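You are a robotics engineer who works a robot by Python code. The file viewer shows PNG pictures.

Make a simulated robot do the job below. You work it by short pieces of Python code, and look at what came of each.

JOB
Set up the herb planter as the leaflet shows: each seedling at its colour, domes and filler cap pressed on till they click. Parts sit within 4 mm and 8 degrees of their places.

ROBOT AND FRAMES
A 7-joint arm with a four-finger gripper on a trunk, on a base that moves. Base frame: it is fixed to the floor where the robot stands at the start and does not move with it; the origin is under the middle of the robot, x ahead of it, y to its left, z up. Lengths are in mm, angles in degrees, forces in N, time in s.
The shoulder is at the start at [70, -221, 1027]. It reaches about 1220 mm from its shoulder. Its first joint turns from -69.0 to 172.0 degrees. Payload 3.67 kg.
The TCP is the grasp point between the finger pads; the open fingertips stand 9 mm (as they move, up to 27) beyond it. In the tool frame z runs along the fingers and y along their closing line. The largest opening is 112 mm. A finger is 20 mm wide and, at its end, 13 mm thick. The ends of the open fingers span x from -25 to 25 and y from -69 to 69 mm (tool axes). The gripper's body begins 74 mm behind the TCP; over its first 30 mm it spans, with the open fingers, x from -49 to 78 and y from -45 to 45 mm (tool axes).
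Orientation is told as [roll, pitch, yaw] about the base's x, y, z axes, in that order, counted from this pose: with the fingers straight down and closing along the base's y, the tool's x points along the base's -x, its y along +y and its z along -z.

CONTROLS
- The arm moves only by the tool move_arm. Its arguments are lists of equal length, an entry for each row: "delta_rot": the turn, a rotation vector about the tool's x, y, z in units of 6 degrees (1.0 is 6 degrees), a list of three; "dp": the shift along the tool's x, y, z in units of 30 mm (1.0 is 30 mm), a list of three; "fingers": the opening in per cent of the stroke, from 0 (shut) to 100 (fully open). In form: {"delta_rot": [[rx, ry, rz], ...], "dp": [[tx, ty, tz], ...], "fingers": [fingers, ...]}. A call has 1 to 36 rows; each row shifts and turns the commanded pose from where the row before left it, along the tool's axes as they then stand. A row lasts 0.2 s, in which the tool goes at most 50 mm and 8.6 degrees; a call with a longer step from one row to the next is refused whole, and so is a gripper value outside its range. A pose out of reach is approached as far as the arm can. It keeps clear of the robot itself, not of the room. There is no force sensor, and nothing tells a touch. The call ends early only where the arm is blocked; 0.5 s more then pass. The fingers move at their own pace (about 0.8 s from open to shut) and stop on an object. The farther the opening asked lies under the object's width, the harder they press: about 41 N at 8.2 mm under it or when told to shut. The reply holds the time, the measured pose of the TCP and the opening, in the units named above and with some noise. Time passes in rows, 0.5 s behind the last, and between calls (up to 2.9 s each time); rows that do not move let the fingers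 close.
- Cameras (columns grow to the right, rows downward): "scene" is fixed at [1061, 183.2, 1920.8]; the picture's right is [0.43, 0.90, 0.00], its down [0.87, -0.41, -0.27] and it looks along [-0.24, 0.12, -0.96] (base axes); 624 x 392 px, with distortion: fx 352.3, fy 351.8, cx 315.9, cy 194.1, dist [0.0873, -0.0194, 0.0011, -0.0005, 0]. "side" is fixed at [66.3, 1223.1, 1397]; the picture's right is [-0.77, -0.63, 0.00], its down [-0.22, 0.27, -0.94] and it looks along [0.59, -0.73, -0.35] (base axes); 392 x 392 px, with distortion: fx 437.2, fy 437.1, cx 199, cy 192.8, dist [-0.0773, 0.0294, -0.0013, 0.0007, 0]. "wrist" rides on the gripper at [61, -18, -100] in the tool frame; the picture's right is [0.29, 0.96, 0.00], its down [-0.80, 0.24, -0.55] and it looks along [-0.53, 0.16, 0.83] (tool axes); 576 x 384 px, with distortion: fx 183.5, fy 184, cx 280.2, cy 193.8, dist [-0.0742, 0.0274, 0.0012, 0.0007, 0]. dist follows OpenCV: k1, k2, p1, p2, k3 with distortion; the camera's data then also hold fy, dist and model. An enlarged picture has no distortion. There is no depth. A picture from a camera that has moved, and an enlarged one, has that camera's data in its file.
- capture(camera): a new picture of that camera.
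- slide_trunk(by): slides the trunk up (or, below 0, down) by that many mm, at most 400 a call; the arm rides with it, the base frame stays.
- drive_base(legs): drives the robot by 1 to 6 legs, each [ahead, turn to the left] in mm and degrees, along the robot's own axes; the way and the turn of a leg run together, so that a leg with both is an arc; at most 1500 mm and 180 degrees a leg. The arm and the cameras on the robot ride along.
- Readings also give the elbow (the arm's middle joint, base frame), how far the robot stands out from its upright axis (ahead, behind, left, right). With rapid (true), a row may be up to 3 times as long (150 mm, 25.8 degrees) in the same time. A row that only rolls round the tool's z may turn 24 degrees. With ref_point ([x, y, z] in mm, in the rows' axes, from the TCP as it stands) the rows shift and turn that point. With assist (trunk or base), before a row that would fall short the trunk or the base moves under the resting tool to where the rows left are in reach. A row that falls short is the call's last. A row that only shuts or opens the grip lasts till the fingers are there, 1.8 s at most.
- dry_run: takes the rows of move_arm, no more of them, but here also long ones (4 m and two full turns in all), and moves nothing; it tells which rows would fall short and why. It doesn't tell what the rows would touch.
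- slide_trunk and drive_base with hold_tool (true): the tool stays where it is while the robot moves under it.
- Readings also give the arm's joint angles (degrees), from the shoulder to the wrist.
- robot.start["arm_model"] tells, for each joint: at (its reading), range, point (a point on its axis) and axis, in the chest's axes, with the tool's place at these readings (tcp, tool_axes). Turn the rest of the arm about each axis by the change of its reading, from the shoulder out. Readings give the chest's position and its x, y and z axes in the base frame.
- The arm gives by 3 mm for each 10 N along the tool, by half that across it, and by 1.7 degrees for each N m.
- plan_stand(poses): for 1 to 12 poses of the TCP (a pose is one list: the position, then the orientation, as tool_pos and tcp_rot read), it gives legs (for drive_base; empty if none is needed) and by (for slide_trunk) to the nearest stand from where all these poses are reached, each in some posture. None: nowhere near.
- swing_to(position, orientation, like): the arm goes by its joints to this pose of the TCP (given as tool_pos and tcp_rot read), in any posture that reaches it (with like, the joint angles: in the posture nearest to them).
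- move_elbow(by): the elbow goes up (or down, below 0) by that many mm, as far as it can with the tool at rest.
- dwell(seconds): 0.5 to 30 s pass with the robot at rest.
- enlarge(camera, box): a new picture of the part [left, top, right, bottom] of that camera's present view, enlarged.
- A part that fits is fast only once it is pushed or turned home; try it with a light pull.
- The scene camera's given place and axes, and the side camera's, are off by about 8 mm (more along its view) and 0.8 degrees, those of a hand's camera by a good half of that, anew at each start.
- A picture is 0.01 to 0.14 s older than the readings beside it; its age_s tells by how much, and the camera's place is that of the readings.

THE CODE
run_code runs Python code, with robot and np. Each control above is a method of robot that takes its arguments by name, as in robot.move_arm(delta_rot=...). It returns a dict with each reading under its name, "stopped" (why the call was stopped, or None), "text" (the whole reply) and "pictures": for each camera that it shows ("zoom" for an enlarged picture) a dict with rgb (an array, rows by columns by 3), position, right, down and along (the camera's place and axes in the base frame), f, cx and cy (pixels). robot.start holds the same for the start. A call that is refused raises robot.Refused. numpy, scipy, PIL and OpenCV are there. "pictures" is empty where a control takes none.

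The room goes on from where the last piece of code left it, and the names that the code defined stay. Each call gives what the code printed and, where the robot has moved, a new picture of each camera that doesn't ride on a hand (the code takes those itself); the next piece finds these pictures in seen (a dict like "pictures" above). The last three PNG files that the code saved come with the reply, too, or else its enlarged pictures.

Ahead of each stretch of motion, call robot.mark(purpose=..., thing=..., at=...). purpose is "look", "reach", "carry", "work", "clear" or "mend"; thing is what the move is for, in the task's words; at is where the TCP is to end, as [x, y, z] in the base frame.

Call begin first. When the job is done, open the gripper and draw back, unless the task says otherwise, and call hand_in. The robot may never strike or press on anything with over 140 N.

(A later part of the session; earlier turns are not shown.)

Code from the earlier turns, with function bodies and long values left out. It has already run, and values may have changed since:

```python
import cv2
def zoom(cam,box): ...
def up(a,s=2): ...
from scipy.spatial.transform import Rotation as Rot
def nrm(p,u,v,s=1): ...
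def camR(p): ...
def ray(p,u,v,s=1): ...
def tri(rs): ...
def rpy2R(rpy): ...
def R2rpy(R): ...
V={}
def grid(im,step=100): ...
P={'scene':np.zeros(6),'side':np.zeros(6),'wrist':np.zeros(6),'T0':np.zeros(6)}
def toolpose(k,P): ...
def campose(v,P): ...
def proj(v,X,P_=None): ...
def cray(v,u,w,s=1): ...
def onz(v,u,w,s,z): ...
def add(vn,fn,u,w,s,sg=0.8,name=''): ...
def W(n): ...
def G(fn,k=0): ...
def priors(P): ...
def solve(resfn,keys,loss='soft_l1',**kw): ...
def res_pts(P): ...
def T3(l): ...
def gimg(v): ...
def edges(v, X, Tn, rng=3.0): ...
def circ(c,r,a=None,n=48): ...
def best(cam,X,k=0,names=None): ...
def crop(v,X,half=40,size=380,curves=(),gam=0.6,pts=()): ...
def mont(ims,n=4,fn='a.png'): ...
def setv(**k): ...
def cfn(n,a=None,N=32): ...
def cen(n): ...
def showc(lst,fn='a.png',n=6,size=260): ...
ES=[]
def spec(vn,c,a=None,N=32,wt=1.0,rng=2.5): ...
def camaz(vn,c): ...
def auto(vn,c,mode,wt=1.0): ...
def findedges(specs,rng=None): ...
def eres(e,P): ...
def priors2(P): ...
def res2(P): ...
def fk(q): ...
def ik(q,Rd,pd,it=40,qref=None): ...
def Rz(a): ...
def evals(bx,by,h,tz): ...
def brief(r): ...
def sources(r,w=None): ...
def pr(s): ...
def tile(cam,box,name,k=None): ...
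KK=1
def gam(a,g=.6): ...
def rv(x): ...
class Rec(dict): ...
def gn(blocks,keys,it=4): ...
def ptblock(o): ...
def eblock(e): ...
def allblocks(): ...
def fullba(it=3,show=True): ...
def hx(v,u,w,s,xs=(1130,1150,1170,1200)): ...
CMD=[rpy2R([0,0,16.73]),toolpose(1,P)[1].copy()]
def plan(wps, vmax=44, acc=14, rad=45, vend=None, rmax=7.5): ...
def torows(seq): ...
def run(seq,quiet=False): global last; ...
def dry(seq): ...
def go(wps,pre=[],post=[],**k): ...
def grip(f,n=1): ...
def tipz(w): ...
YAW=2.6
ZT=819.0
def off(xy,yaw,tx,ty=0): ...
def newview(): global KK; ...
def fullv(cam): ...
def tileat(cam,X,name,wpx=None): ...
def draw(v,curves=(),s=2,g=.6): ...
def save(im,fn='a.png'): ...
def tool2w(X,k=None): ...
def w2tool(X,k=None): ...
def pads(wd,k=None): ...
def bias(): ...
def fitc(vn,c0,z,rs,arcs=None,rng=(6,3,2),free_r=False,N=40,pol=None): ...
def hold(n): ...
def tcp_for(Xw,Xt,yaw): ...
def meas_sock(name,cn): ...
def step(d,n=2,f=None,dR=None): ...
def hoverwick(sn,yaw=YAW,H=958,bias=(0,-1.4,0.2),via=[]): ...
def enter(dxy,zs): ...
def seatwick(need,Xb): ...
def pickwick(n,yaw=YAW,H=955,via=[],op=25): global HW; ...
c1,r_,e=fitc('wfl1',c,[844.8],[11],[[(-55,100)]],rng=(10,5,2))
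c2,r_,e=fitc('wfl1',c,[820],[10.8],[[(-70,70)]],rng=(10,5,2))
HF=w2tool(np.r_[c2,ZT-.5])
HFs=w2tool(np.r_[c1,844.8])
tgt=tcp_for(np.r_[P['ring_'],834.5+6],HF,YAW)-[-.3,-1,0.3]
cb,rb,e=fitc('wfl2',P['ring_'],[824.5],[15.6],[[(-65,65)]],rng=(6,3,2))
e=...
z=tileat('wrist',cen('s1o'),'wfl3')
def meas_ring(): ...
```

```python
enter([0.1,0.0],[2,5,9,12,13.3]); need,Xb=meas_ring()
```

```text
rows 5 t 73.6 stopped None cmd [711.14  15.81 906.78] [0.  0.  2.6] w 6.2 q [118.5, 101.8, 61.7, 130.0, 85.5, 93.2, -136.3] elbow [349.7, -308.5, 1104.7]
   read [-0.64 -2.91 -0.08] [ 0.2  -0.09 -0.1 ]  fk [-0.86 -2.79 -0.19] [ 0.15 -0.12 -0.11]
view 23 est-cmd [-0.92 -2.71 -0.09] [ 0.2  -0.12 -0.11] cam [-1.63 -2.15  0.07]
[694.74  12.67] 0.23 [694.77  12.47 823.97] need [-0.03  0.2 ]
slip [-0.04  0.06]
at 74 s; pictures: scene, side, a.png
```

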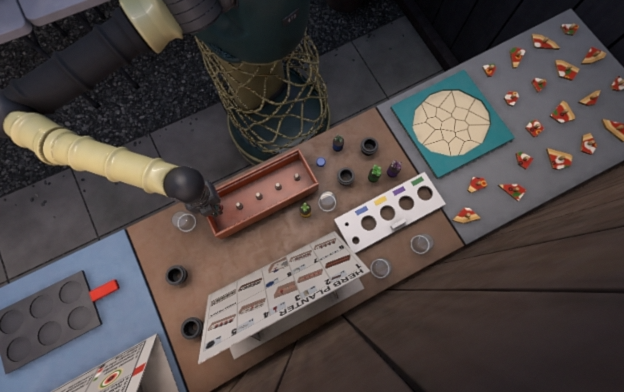

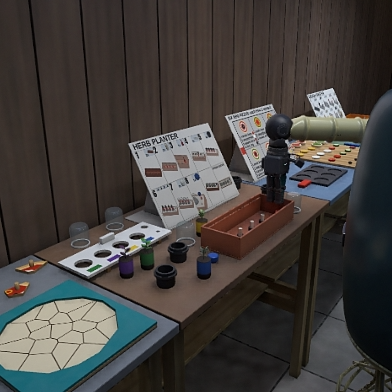

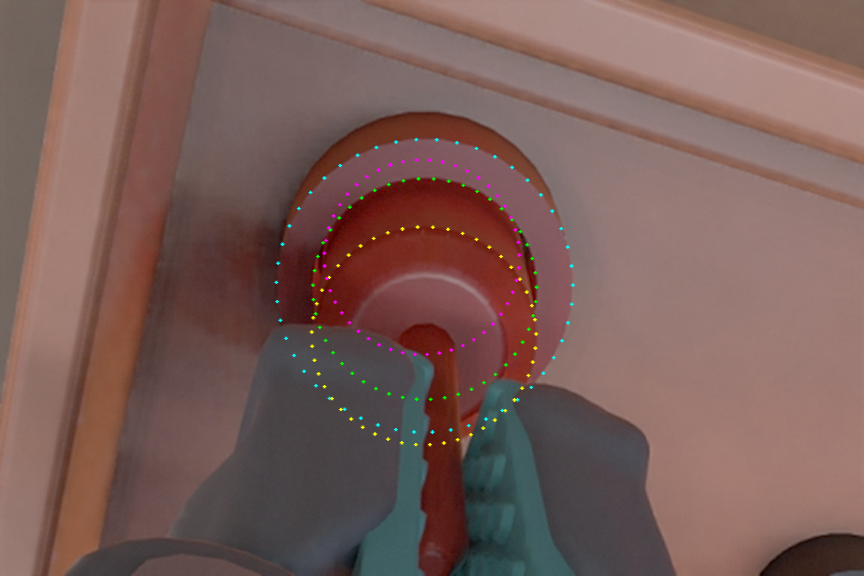

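```python
robot.mark(purpose='clear',thing='float',at=(CMD[1]+[0,0,40]).tolist())
run(grip(15),quiet=True)
hs=np.array([P['h%d_'%i] for i in(1,2,3,4)]); ss=np.array([P['s%d_'%i] for i in(1,2,3,4)])
def lineyaw(a): 
    d=np.polyfit(np.arange(4),a,1)[0]; return np.degrees(np.arctan2(-d[0],d[1])),np.linalg.norm(d)
print(lineyaw(hs),lineyaw(ss))
dyaw=lineyaw(hs)[0]; cs=np.array([P[k] for k in('dk_nr','dk_nl','dk_fl','dk_fr')]); dc=cs.mean(0)
loc=lambda X,c,y:(np.asarray(X)[...,:2]-c[:2])@Rz(y)[:2,:2]
print('deck centre',dc,'corners',loc(cs,dc,dyaw),'holes',loc(hs,dc,dyaw),loc(P['hs_'],dc,dyaw),loc(P['hf_'],dc,dyaw))
tyaw=lineyaw(ss)[0]; ts=np.array([P[k] for k in('tk_nr','tk_nl','tk_fl','tk_fr')]); tc=ts.mean(0)
print('tank centre',tc,'corners',loc(ts,tc,tyaw),'sockets',loc(ss,tc,tyaw),loc(P['ring_'],tc,tyaw))
def L2W(c,y,X): X=np.asarray(X,float); return X@Rz(y).T+np.r_[c[:2],0]
def rect(c,y,x0,x1,y0,y1,z,n=12):
    pts=[(x0,y0,z),(x1,y0,z),(x1,y1,z),(x0,y1,z),(x0,y0,z)]; return L2W(c,y,np.vstack([np.linspace(pts[i],pts[i+1],n,endpoint=False) for i in range(4)]))
X=L2W(dc,dyaw,[48,0,850]); cu=[rect(dc,dyaw,42,54,-25,25,858.6),rect(dc,dyaw,42,54,-25,25,840.6)]
mont([crop(V[n],X,42,520,curves=cu) for n in(best('scene',X),best('side',X),'w0b')],3)
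```

```text
(np.float64(2.7119894285939528), np.float64(68.01838475471986)) (np.float64(2.6094664350257437), np.float64(68.0565565683045))
deck centre [939.47 494.89 840.58] corners [[ -59.24 -165.28]
 [ -60.43  165.04]
 [  59.77  164.96]
 [  59.89 -164.73]] holes [[  0.4  -76.21]
 [  0.32  -8.12]
 [  0.33  59.89]
 [  0.39 127.85]] [ -27.66 -138.19] [  28.45 -138.23]
tank centre [715.39 153.42 886.41] corners [[ -65.27 -170.8 ]
 [ -64.77  170.96]
 [  65.14  171.31]
 [  64.9  -171.48]] sockets [[  0.69 -76.93]
 [  0.73  -8.94]
 [  0.68  59.15]
 [  0.7  127.23]] [ -27.45 -139.07]
at 74 s; pictures: scene, side, a.png
```

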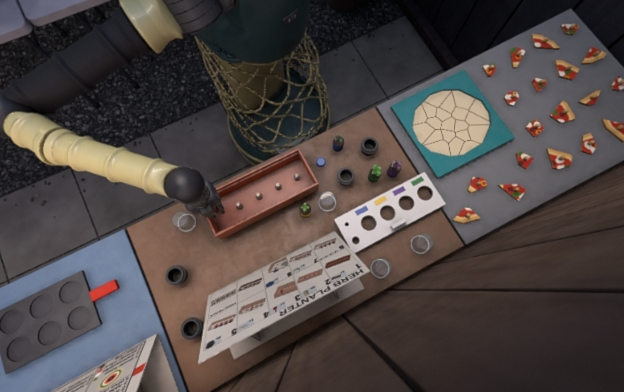

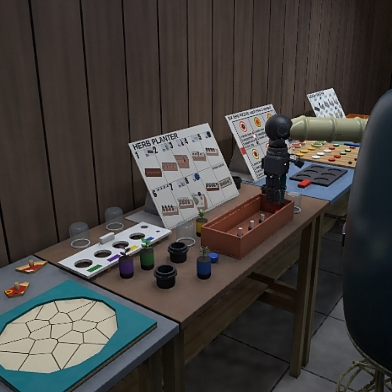

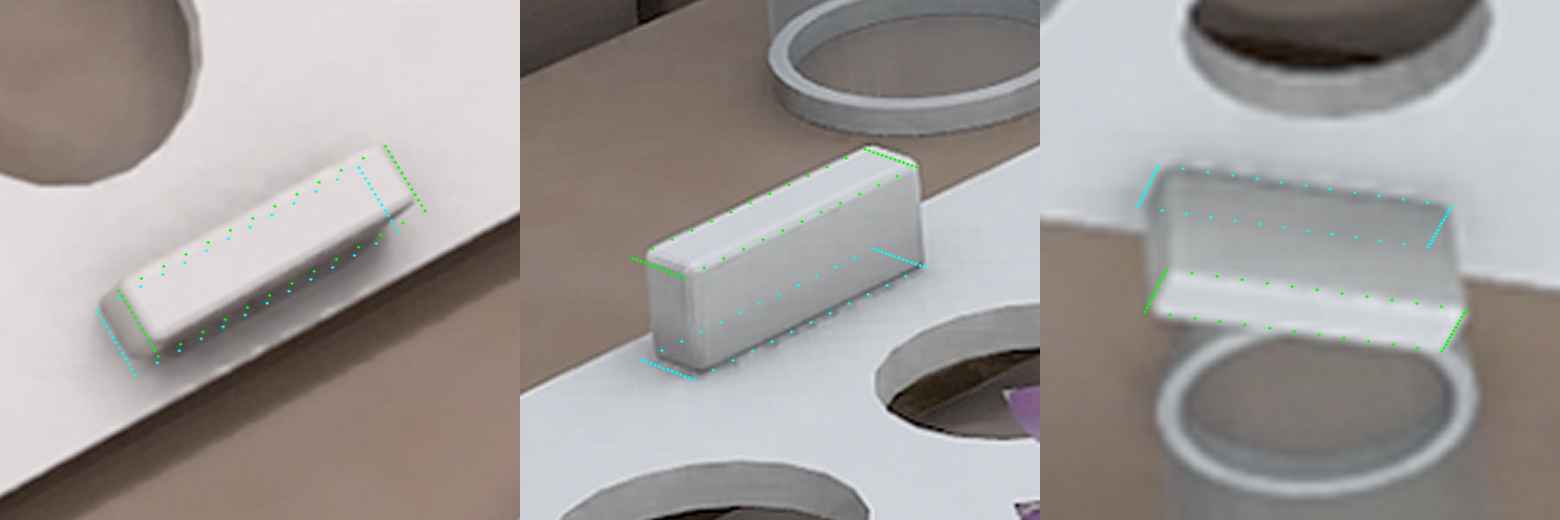

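```python
tc=np.r_[ss.mean(0)-Rz(tyaw)[:2,:2]@[0,26],0]; print(tc)
def tankcurves(a=61,b=166,zl=876.5,t=4.5,n=60): return [rect(tc,tyaw,-a,a,-b,b,886.5,n),rect(tc,tyaw,-a-t,a+t,-b-t,b+t,886.5,n),rect(tc,tyaw,-a,a,-b,b,zl,n),rect(tc,tyaw,-a+5,a-5,-b,b,824.5,n)]
ims=[]
for vn,X in [('wfl2',[-55,-160,880]),(None,[-55,-160,880]),(None,[55,160,880]),('side',[55,-160,880]),('side',[55,160,880]),('w0a',[55,160,880])]:
    X=L2W(tc,tyaw,X); vn=best('scene',X) if vn is None else best('side',X) if vn=='side' else vn
    ims.append(crop(V[vn],X,25,520,curves=tankcurves(n=150)))
mont(ims,3)
```

```text
[716.13 152.59   0.  ]
at 74 s; pictures: a.png
```

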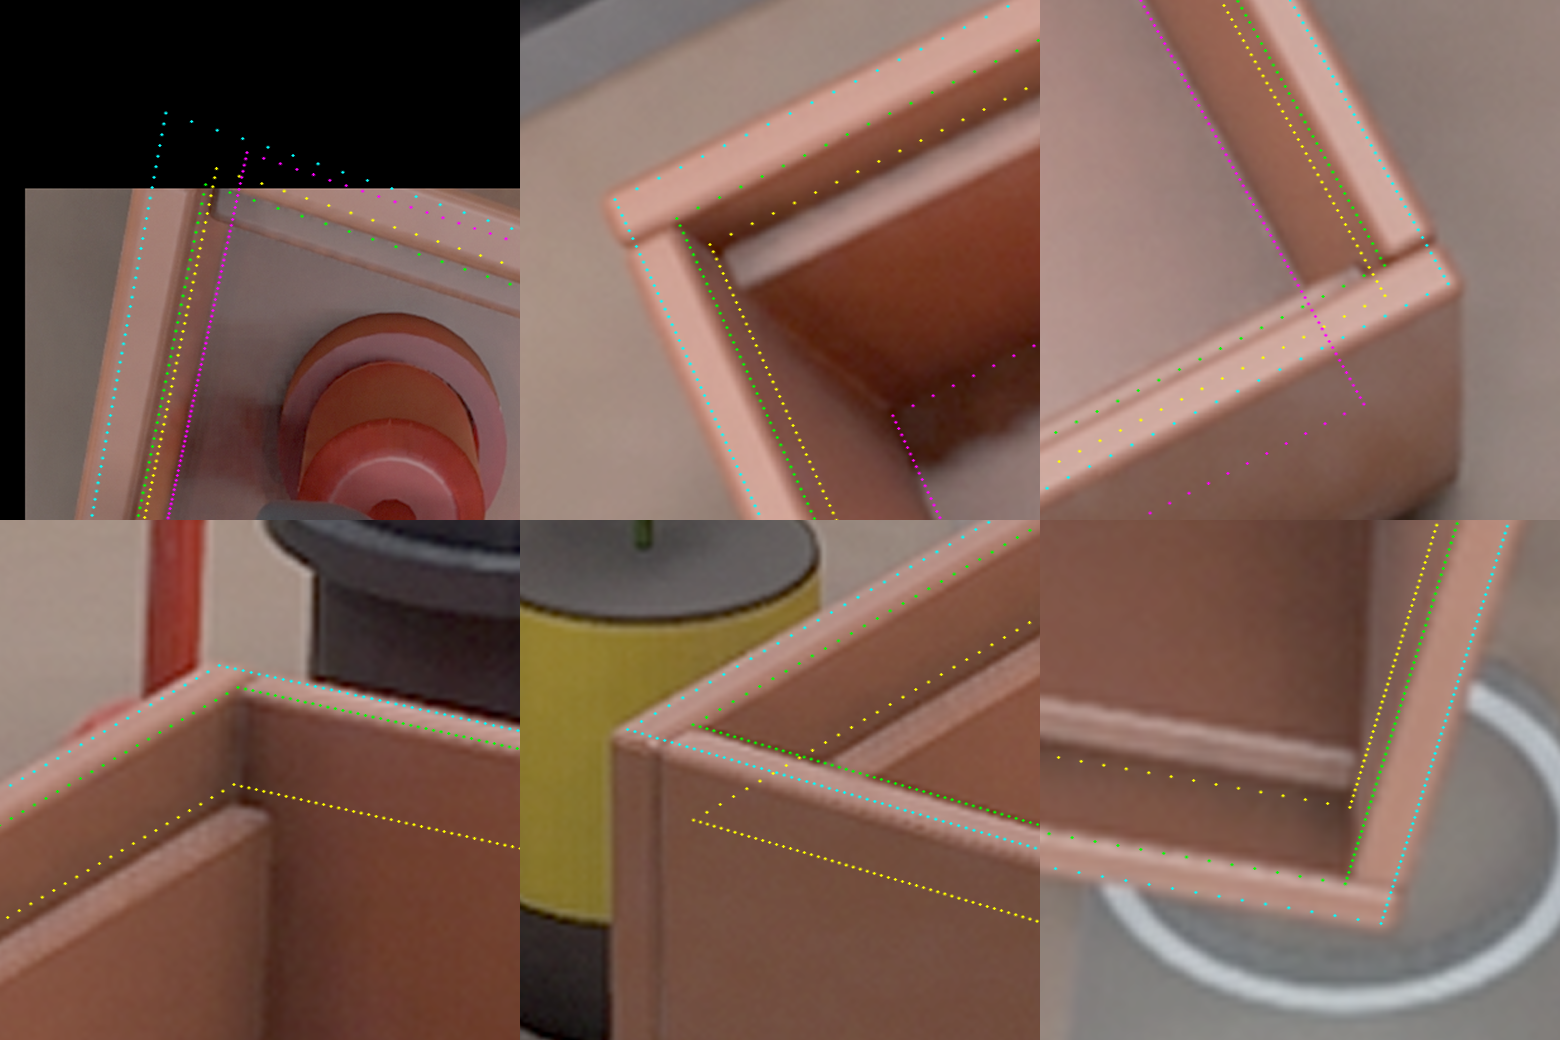

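```python
dc=np.r_[hs.mean(0)-Rz(dyaw)[:2,:2]@[0,26],P['hole'][0]]; DY=2.68-90
hxy=L2W(dc,dyaw,[47,0,0])[:2]; print(dc,hxy)
tgt=np.r_[hxy,P['hole'][0]+2.2+tipz(10)]-[-.5,-1,0]
robot.mark(purpose='reach',thing='deck',at=tgt.tolist())
go([(np.r_[CMD[1][:2],960],None,None),(np.r_[tgt[:2],955],DY,26),(tgt,None,None)],rad=35)
w=newview()
def deckcurves(c,y,z): return [rect(c,y,-60,60,-165,165,z,40),np.vstack([circ(L2W(c,y,[0,a,z]),24.1,n=32)[0] for a in(-76,-8,60,128)]+[circ(L2W(c,y,[-28,-138,z]),6.2,n=16)[0],circ(L2W(c,y,[28,-138,z]),11.7,n=20)[0]]),rect(c,y,42,52,-24,24,z+18.5,10)]
save(draw(w,deckcurves(dc,dyaw,dc[2]),2.5))
```

```text
[939.83 494.76 840.59] [986.78 496.99]
rows 22 t 79.2 stopped None cmd [987.28 497.99 869.27] [  0.     0.   -87.32] w 29.1 q [102.2, 32.2, 63.9, 85.0, 102.8, 71.8, -27.7] elbow [759.2, 92.1, 1233.8]
   read [-1.18 -3.09 -0.17] [0.09 0.2  0.12]  fk [-0.32 -3.3   1.02] [0.13 0.19 0.07]
view 24 est-cmd [-0.86 -3.02  0.27] [0.08 0.21 0.07] cam [-1.32 -2.33 -0.37]
at 79 s; pictures: scene, side, a.png
```

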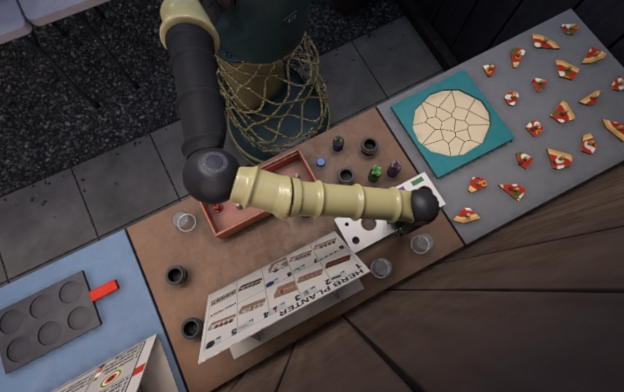

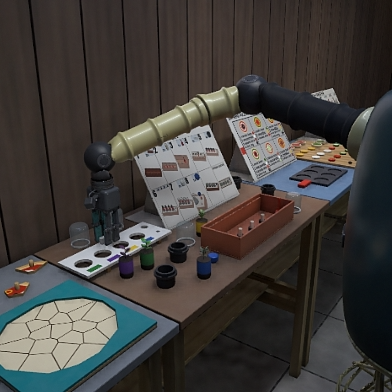

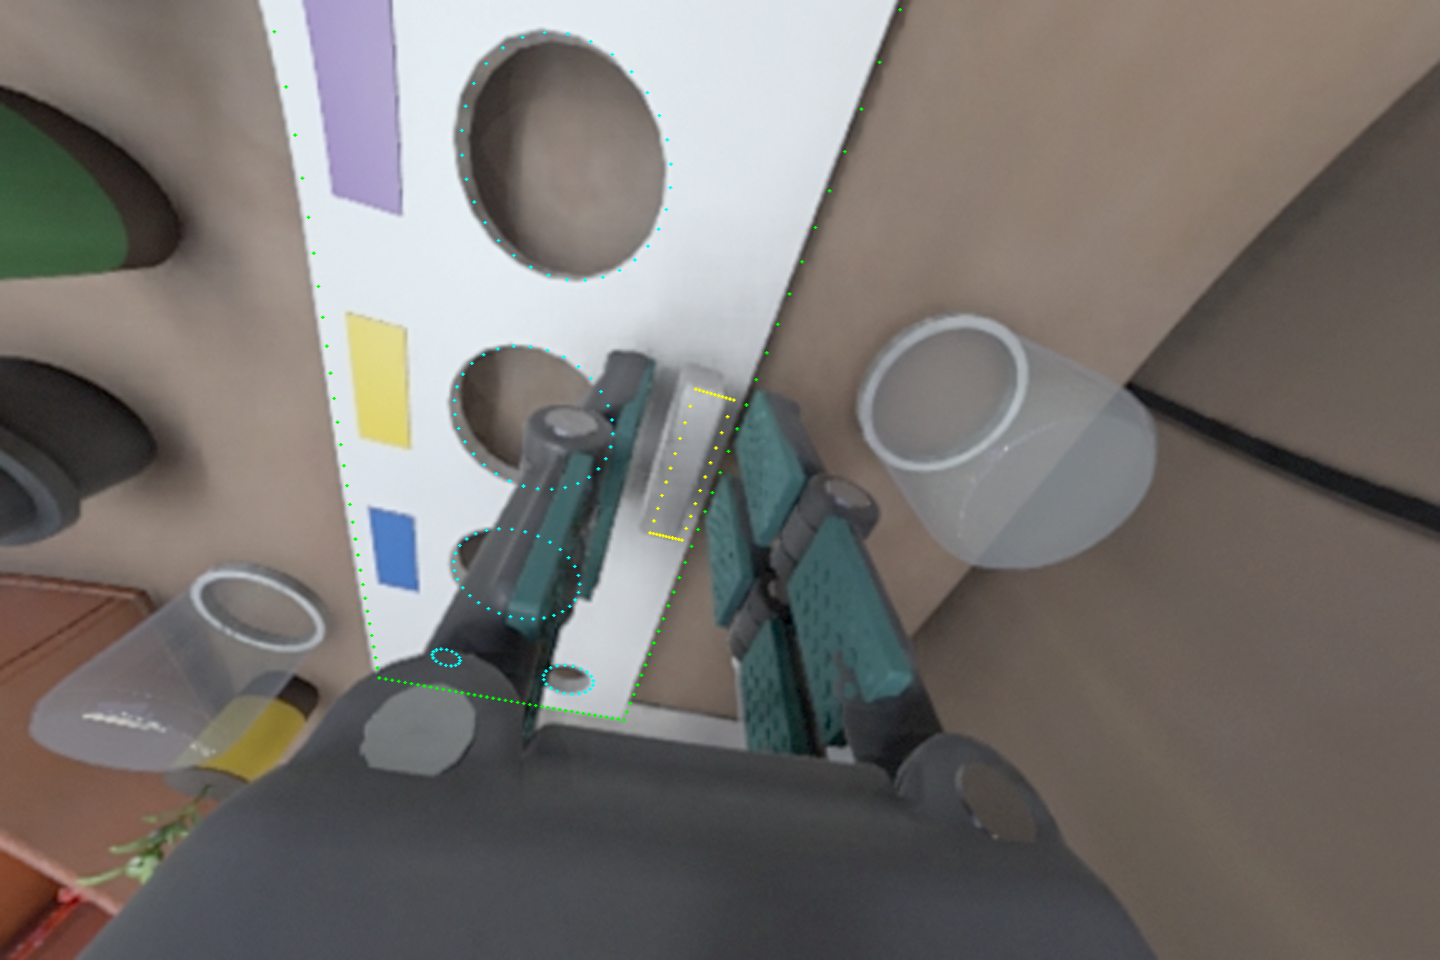

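```python
X=L2W(dc,dyaw,[47,0,850]); z=tileat('wrist',X,'wd0',130)
save(draw(z,deckcurves(dc,dyaw,dc[2])+[tool2w(np.linspace((-30,0,10),(30,0,10),30))],2,g=1.5))
tileat('wrist',cen('h3'),'wd0b',170); print(fitc('wd0b',P['h3_'],dc[2],[24.15],None,rng=(6,3,2)),P['h3_'])
```

```text
(array([935.83, 554.34]), array([24.15]), 1.01) [936.96 554.73]
at 79 s; pictures: a.png
```

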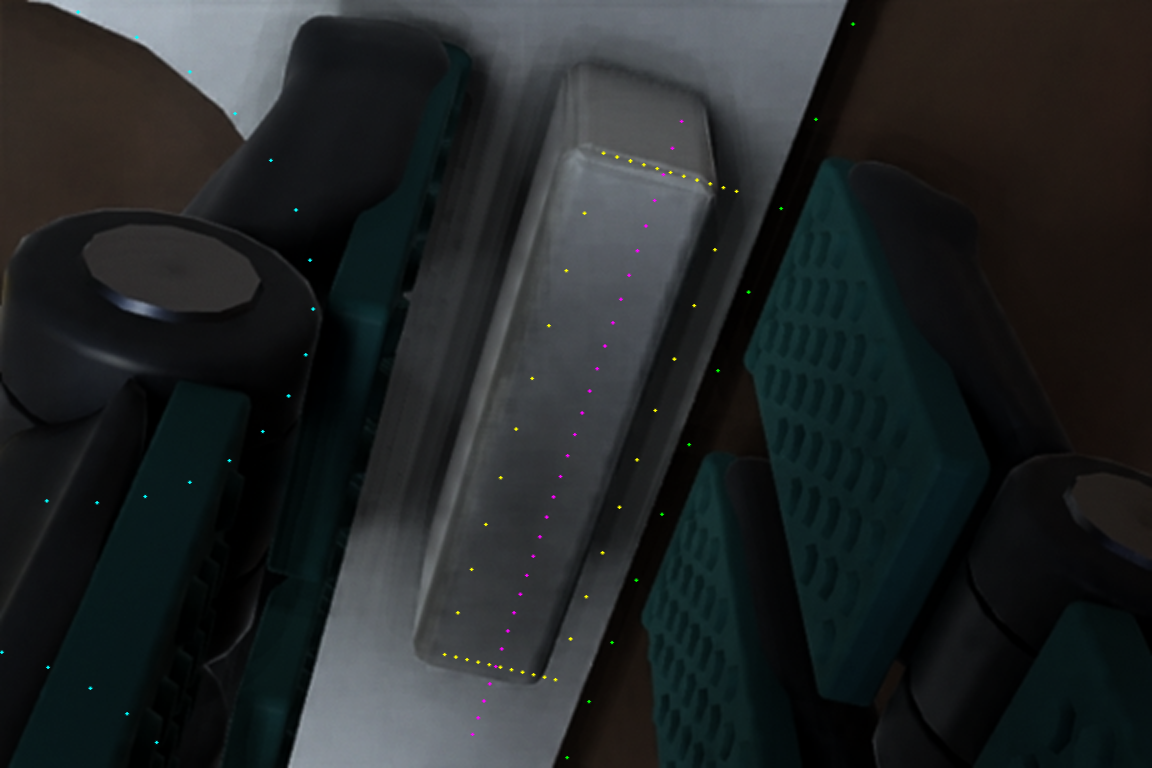

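```python
run(step([-1.3,1.0,-0.3],1,f=18)+[(CMD[1]+[-1.3,1.0,-0.3],CMD[0].copy(),0)]*4)
newview(); k_grip=KK
def wrist_tiles(pre):
    names=[]
    for i,b in enumerate([[90,0,270,120],[220,0,400,120],[110,100,290,220],[130,190,280,300],[230,110,380,220]]):
        tile('wrist',b,'%s_%d'%(pre,i)); names.append('%s_%d'%(pre,i))
    return names
wrist_tiles('wd1')
save(draw(V['wf%d'%KK],deckcurves(dc,dyaw,dc[2]),2))
```

```text
rows 5 t 80.4 stopped None cmd [985.98 498.99 868.97] [  0.     0.   -87.32] w 12.0 q [102.2, 32.1, 64.0, 85.1, 102.8, 71.8, -27.6] elbow [762.5, 97.4, 1234.2]
   read [ 0.02 -2.79  1.43] [0.19 0.21 0.02]  fk [-0.25 -2.16  1.84] [0.19 0.2  0.18]
view 25 est-cmd [-0.24 -2.47  1.25] [0.14 0.21 0.11] cam [-0.71 -2.46 -0.29]
at 80 s; pictures: scene, side, a.png
```

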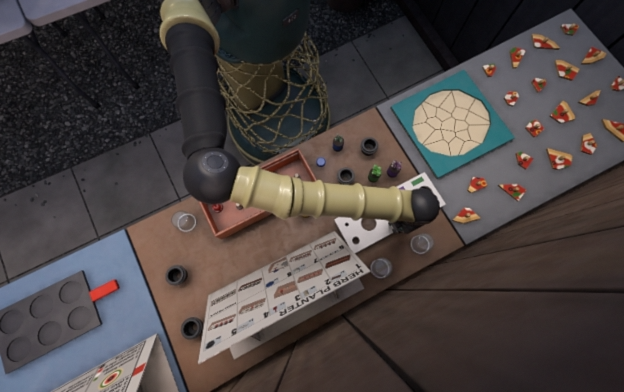

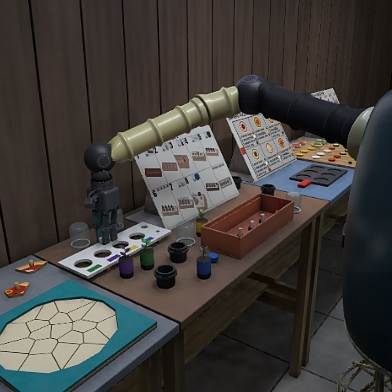

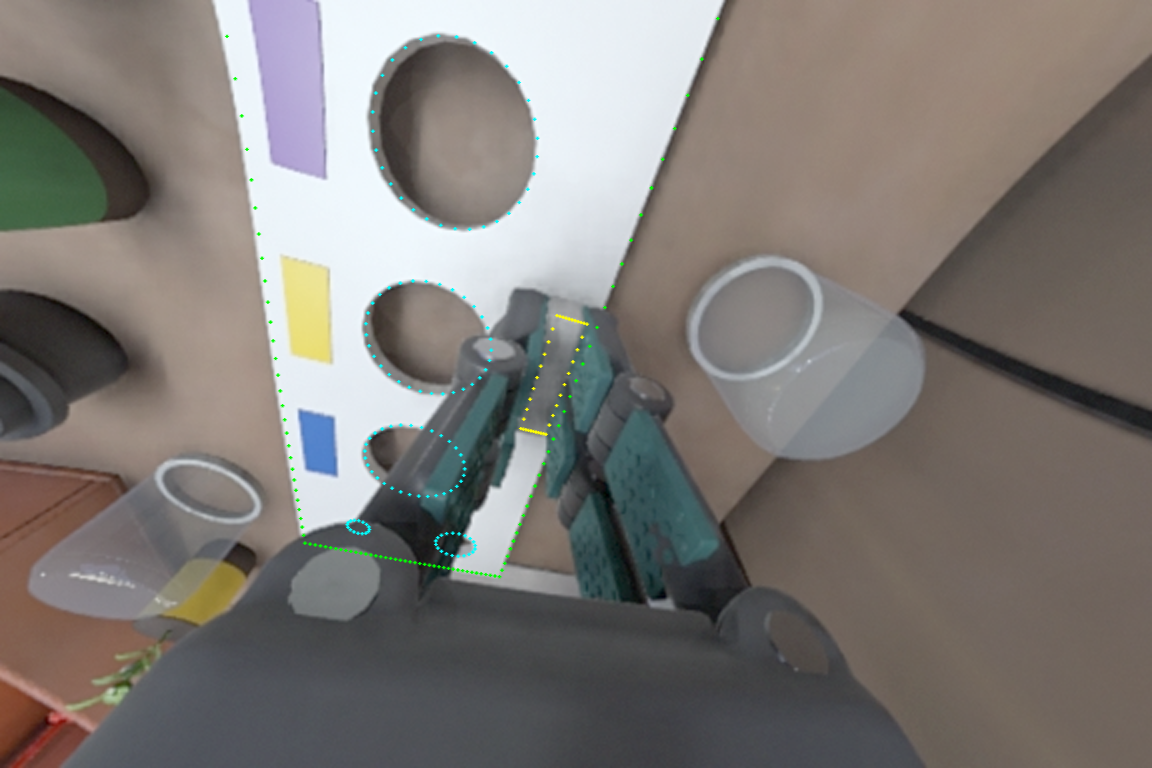

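```python
DT=tcp_dest=L2W(tc,tyaw,[46,1.5,874.5+8+29.5])
robot.mark(purpose='carry',thing='deck',at=DT.tolist())
go([(CMD[1]+[-6,0,75],None,None)],vmax=30,acc=10)
newview(); wrist_tiles('wd2')
# deck pose in the tool frame, from the grip view
Rg,tg=toolpose(k_grip,P); DR0=Rg.T@Rz(dyaw); Dt0=Rg.T@(dc-tg); P['dk']=np.zeros(6)
def deckpose(k,P):
    R,t=toolpose(k,P); d=P['dk']; return R@DR0@rv(d[3:]),t+R@(Dt0+DR0@d[:3])
def D2W(X,k,P_=None): R,t=deckpose(k,P if P_ is None else P_); return np.asarray(X,float)@R.T+t
def deckc(k): return [D2W(c,k) for c in deckcurves(np.zeros(3),0,0)]
save(draw(V['wf%d'%KK],deckc(KK),2))
z=tileat('side',D2W([0,0,0],KK),'sdd2',150); save(draw(z,deckc(KK),2.5),'b.png')
```

```text
rows 6 t 82.2 stopped None cmd [979.98 498.99 943.97] [  0.     0.   -87.32] w 12.0 q [107.0, 32.8, 65.4, 86.4, 105.6, 76.1, -27.5] elbow [753.4, 86.4, 1270.8]
   read [ 2.02 -2.59  0.43] [0.1  0.1  0.22]  fk [ 1.27 -1.57  1.1 ] [ 0.13 -0.03  0.15]
view 26 est-cmd [ 1.14 -1.88  0.37] [ 0.13 -0.    0.16] cam [-0.91 -1.06 -1.2 ]
at 82 s; pictures: scene, side, a.png, b.png
```

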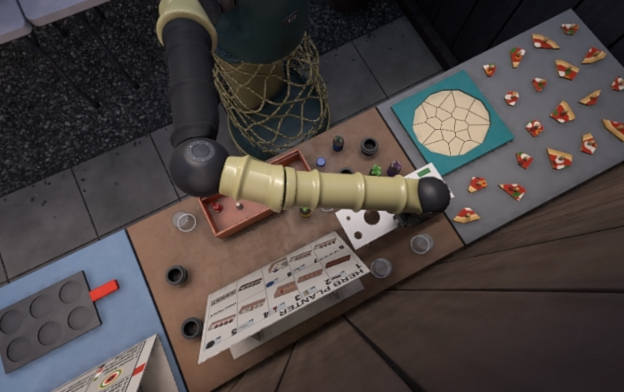

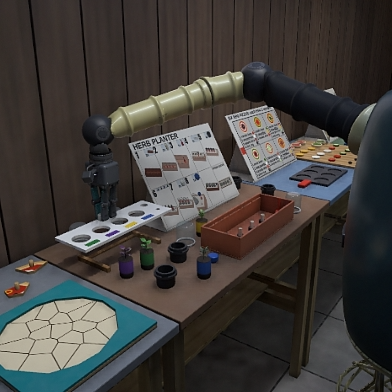

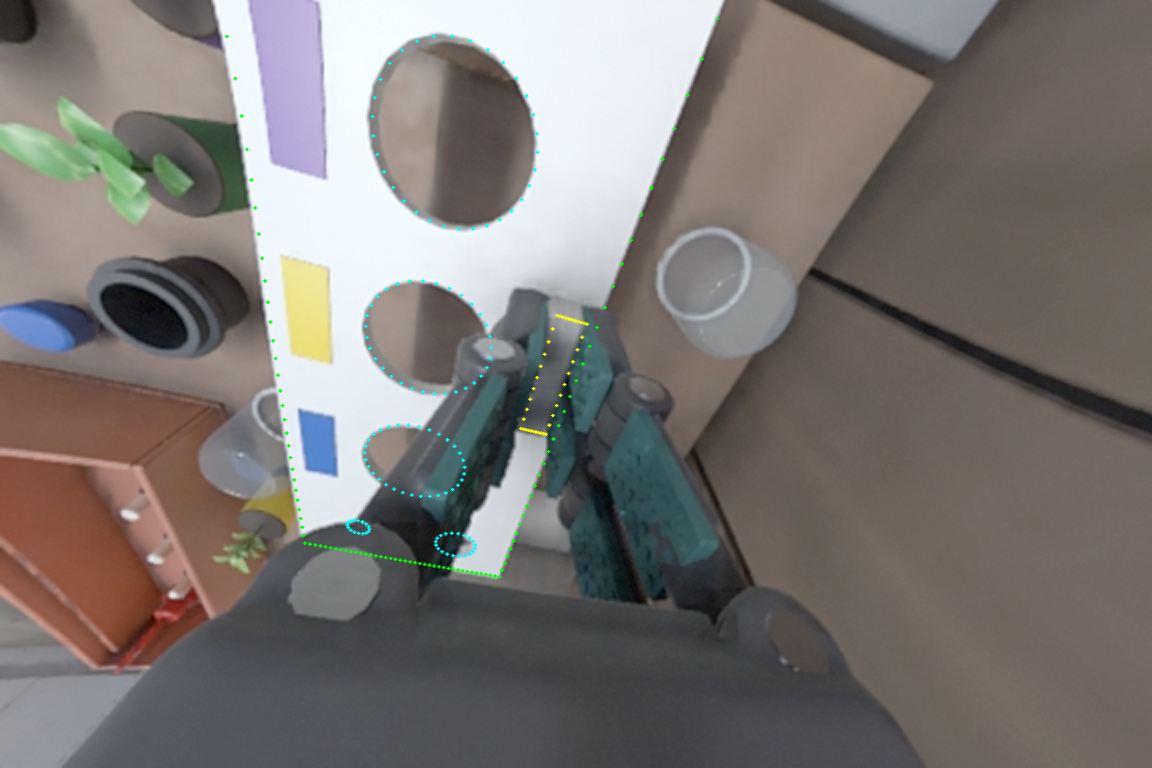

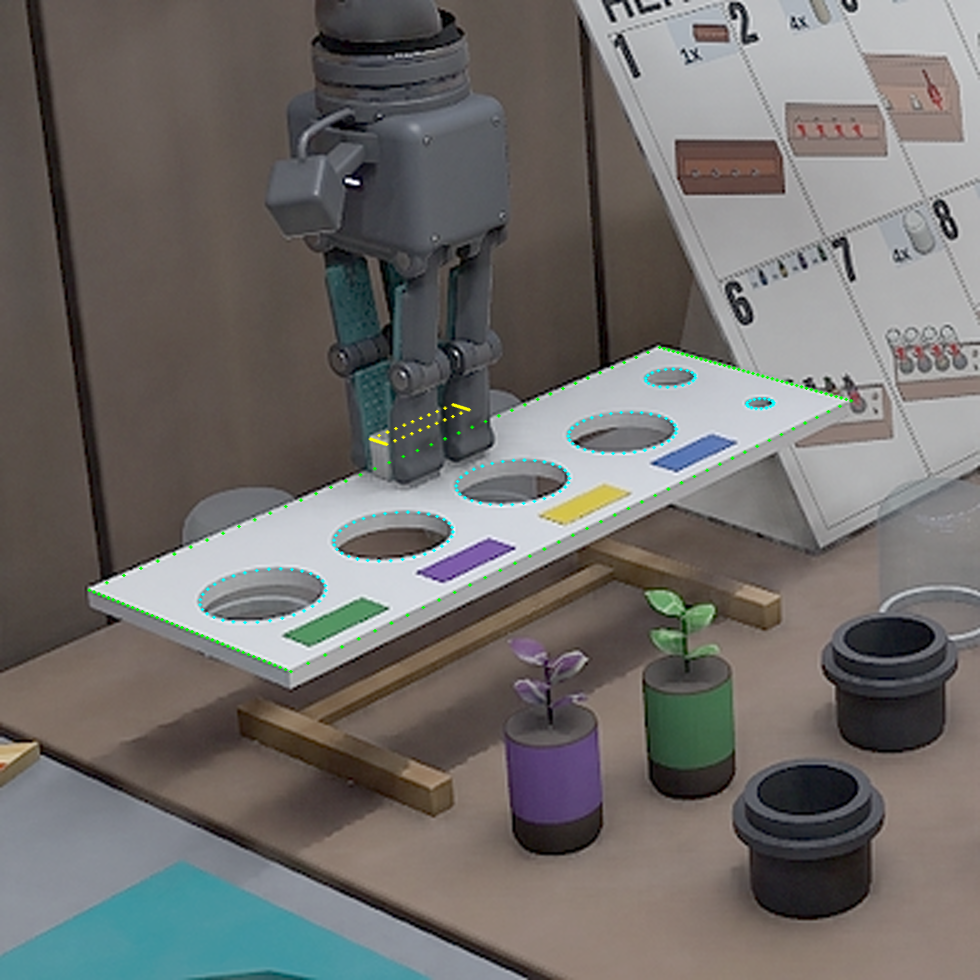

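```python
setv(dsz=[60,165,24.1,6.2,11.7])
def dline(k,a,b,N=20):
    # a,b: functions of dsz -> local points
    def f(P):
        A=np.array(a(P['dsz']),float);B=np.array(b(P['dsz']),float); R,t=deckpose(k,P)
        return np.linspace(A,B,N)@R.T+t,np.tile(R@(B-A)/np.linalg.norm(B-A),(N,1))
    return f
def dcirc(k,xy,ri,a=None,N=32):
    def f(P):
        X,Tn=circ((xy[0],xy[1],0),P['dsz'][ri],a,N); R,t=deckpose(k,P); return X@R.T+t,Tn@R.T
    return f
def inview(vn,fn):
    p=proj(V[vn],fn(P)[0]); H,Wd=V[vn]['rgb'].shape[:2]; return ((p[:,0]>5)&(p[:,0]<Wd-5)&(p[:,1]>5)&(p[:,1]<H-5)).sum()>3
def deckspecs_wrist(pre,k):
    fs=[dline(k,lambda s:(-s[0],-150,0),lambda s:(-s[0],-40,0)),dline(k,lambda s:(-s[0],-40,0),lambda s:(-s[0],60,0)),dline(k,lambda s:(s[0],30,0),lambda s:(s[0],90,0)),dline(k,lambda s:(s[0],-160,0),lambda s:(s[0],-50,0)),
        dline(k,lambda s:(32,-s[1],0),lambda s:(57,-s[1],0),8),dcirc(k,(0,60),2,(-40,100),24),dcirc(k,(0,60),2,(150,290),24),dcirc(k,(0,-8),2,(60,230),24)]
    out=[]
    for f in fs:
        for i in range(5):
            if inview('%s_%d'%(pre,i),f): out.append(dict(v='%s_%d'%(pre,i),fn=f,wt=.7,rng=3,name='deck'))
    return out
def showspecs(sp,names,fn='a.png',s=1,n=3):
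    ims=[]
    for vn in names:
        im=draw(V[vn],[e['fn'](P)[0] for e in sp if e['v']==vn],s,g=.8)
        for e in sp:
            if e['v']==vn and 'p' in e:
                for a,w_ in zip((e['p']+.5)*s-.5,e['w']):
                    if w_>0: cv2.circle(im,(int(a[0]*16),int(a[1]*16)),10,(255,0,0),-1,cv2.LINE_AA,4)
        H,Wd=int(392*s),int(624*s); o=np.zeros((H,Wd,3),np.uint8); o[:im.shape[0],:im.shape[1]]=im; ims.append(o)
    mont(ims,n,fn)
k=KK; sp=deckspecs_wrist('wd2',k)
for j,Xl in enumerate([(0,130,0),(0,-130,0)]):
    tileat('side',D2W(Xl,k),'sdd2%d'%j)
fs=[dline(k,lambda s:(-s[0]+2,s[1],0),lambda s:(s[0]-2,s[1],0)),dline(k,lambda s:(-s[0],60,0),lambda s:(-s[0],160,0)),dline(k,lambda s:(s[0],60,0),lambda s:(s[0],160,0)),dcirc(k,(0,128),2),
    dline(k,lambda s:(-s[0]+2,-s[1],0),lambda s:(s[0]-2,-s[1],0)),dline(k,lambda s:(-s[0],-160,0),lambda s:(-s[0],-60,0)),dline(k,lambda s:(s[0],-160,0),lambda s:(s[0],-60,0)),dcirc(k,(0,-76),2),dcirc(k,(-28,-138),3),dcirc(k,(28,-138),4)]
for f in fs:
    for vn in('sdd20','sdd21'):
        if inview(vn,f): sp.append(dict(v=vn,fn=f,wt=1,rng=3,name='deck'))
pri=[(lambda P:np.r_[P['T%d'%k][:3]/[.7,.7,.5],P['T%d'%k][3:]/.06],0),(lambda P:np.r_[P['dk'][:3]/1.5,P['dk'][3:]/.5,(P['dsz']-[60,165,24.1,6.2,11.7])/.2],0)]
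for g in(5,3,2):
    findedges(sp,g); sd=gn([eblock(e) for e in sp]+pri,['dk','dsz','T%d'%k],3)
for a in sd: print(a,P[a],sd[a])
R,t=deckpose(k,P); print(t,Rot.from_matrix(R).as_euler('xyz',degrees=True))
showspecs(sp,['wd2_0','wd2_1','wd2_2','wd2_3','sdd20','sdd21'])
```

```text
dk [-0.32 -0.39  1.1   0.01 -0.05  0.03] [0.04 0.04 0.13 0.04 0.06 0.03]
dsz [ 60.01 165.05  24.3    6.29  11.78] [0.07 0.13 0.03 0.12 0.12]
T26 [ 0.03  0.99 -0.51  0.02  0.01 -0.03] [0.43 0.35 0.24 0.04 0.05 0.04]
[935.03 495.94 915.14] [ 0.01 -0.25  2.76]
at 82 s; pictures: a.png
```

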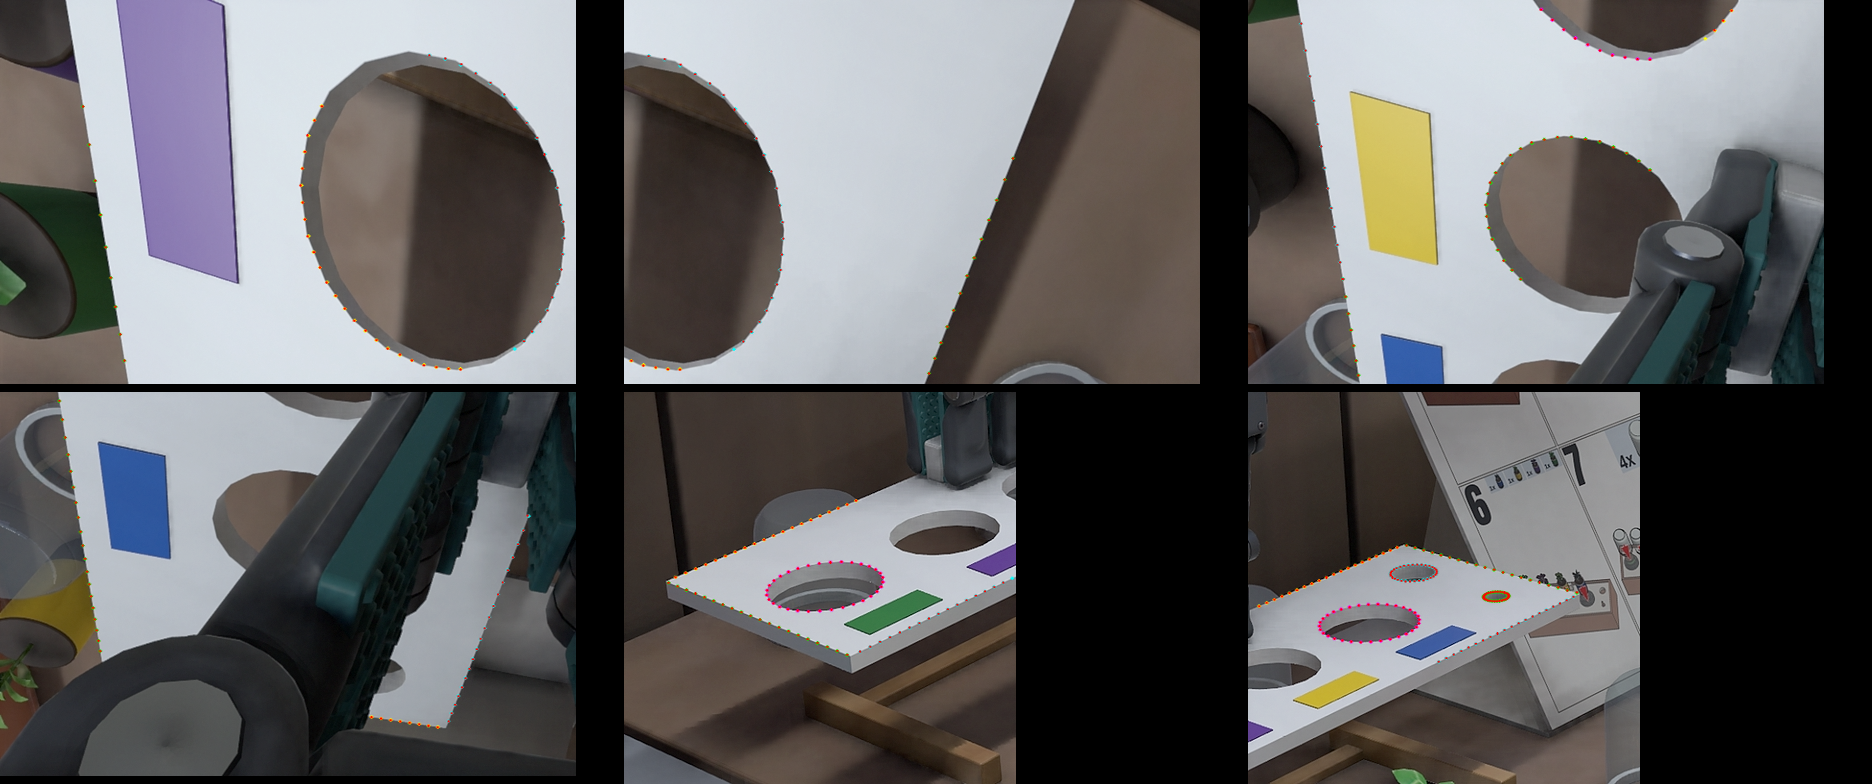

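```python
DRt=DR0@rv(P['dk'][3:]); Dtt=Dt0+DR0@P['dk'][:3]
Rdes=Rz(tyaw)@DRt.T; print(R2rpy(Rdes),Dtt)
tgt=np.r_[tc[:2],899+4+7]-Rdes@Dtt-[-.3,-1.3,.3]; print(tgt)
go([([905,492,968],None,None),(np.r_[tgt[:2],968],Rdes,None),(tgt,None,None)],rad=[50,18],vmax=38,acc=9,vend=(10,5))
newview(); wrist_tiles('wd3')
def tankcurves(a=60.9,b=165.9,zl=874.5,t=6,n=60): return [rect(tc,tyaw,-a,a,-b,b,885.5,n),rect(tc,tyaw,-a-t,a+t,-b-t,b+t,885.5,n)]
save(draw(V['wf%d'%KK],deckc(KK)[:2]+tankcurves()+[np.vstack([cfn('s%do'%i)(P)[0] for i in(1,2,3,4)])],2))
z=tileat('side',D2W([0,0,0],KK),'sdd3',130); save(draw(z,deckc(KK)[:2]+tankcurves(),2.5),'b.png')
z=tileat('scene',D2W([0,0,0],KK),'scd3',170); save(draw(z,deckc(KK)[:2]+tankcurves(),2),'c.png')
```

```text
[ -0.25   0.14 -87.34] [  0.02 -46.16  28.69]
[762.67 155.94 938.19]
rows 19 t 86.5 stopped None cmd [762.67 155.94 938.19] [ -0.25   0.14 -87.34] w 12.0 q [122.4, 80.6, 56.0, 127.7, 93.2, 85.3, -30.2] elbow [509.2, -253.8, 1197.1]
   read [ 0.23 -1.24 -0.29] [ 0.26  0.06 -0.26]  fk [-1.01 -1.97 -0.64] [ 0.19  0.08 -0.33]
view 27 est-cmd [-0.55 -1.44 -0.62] [ 0.18  0.05 -0.27] cam [-1.2  -0.81 -1.23]
at 86 s; pictures: scene, side, a.png, b.png, c.png
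```

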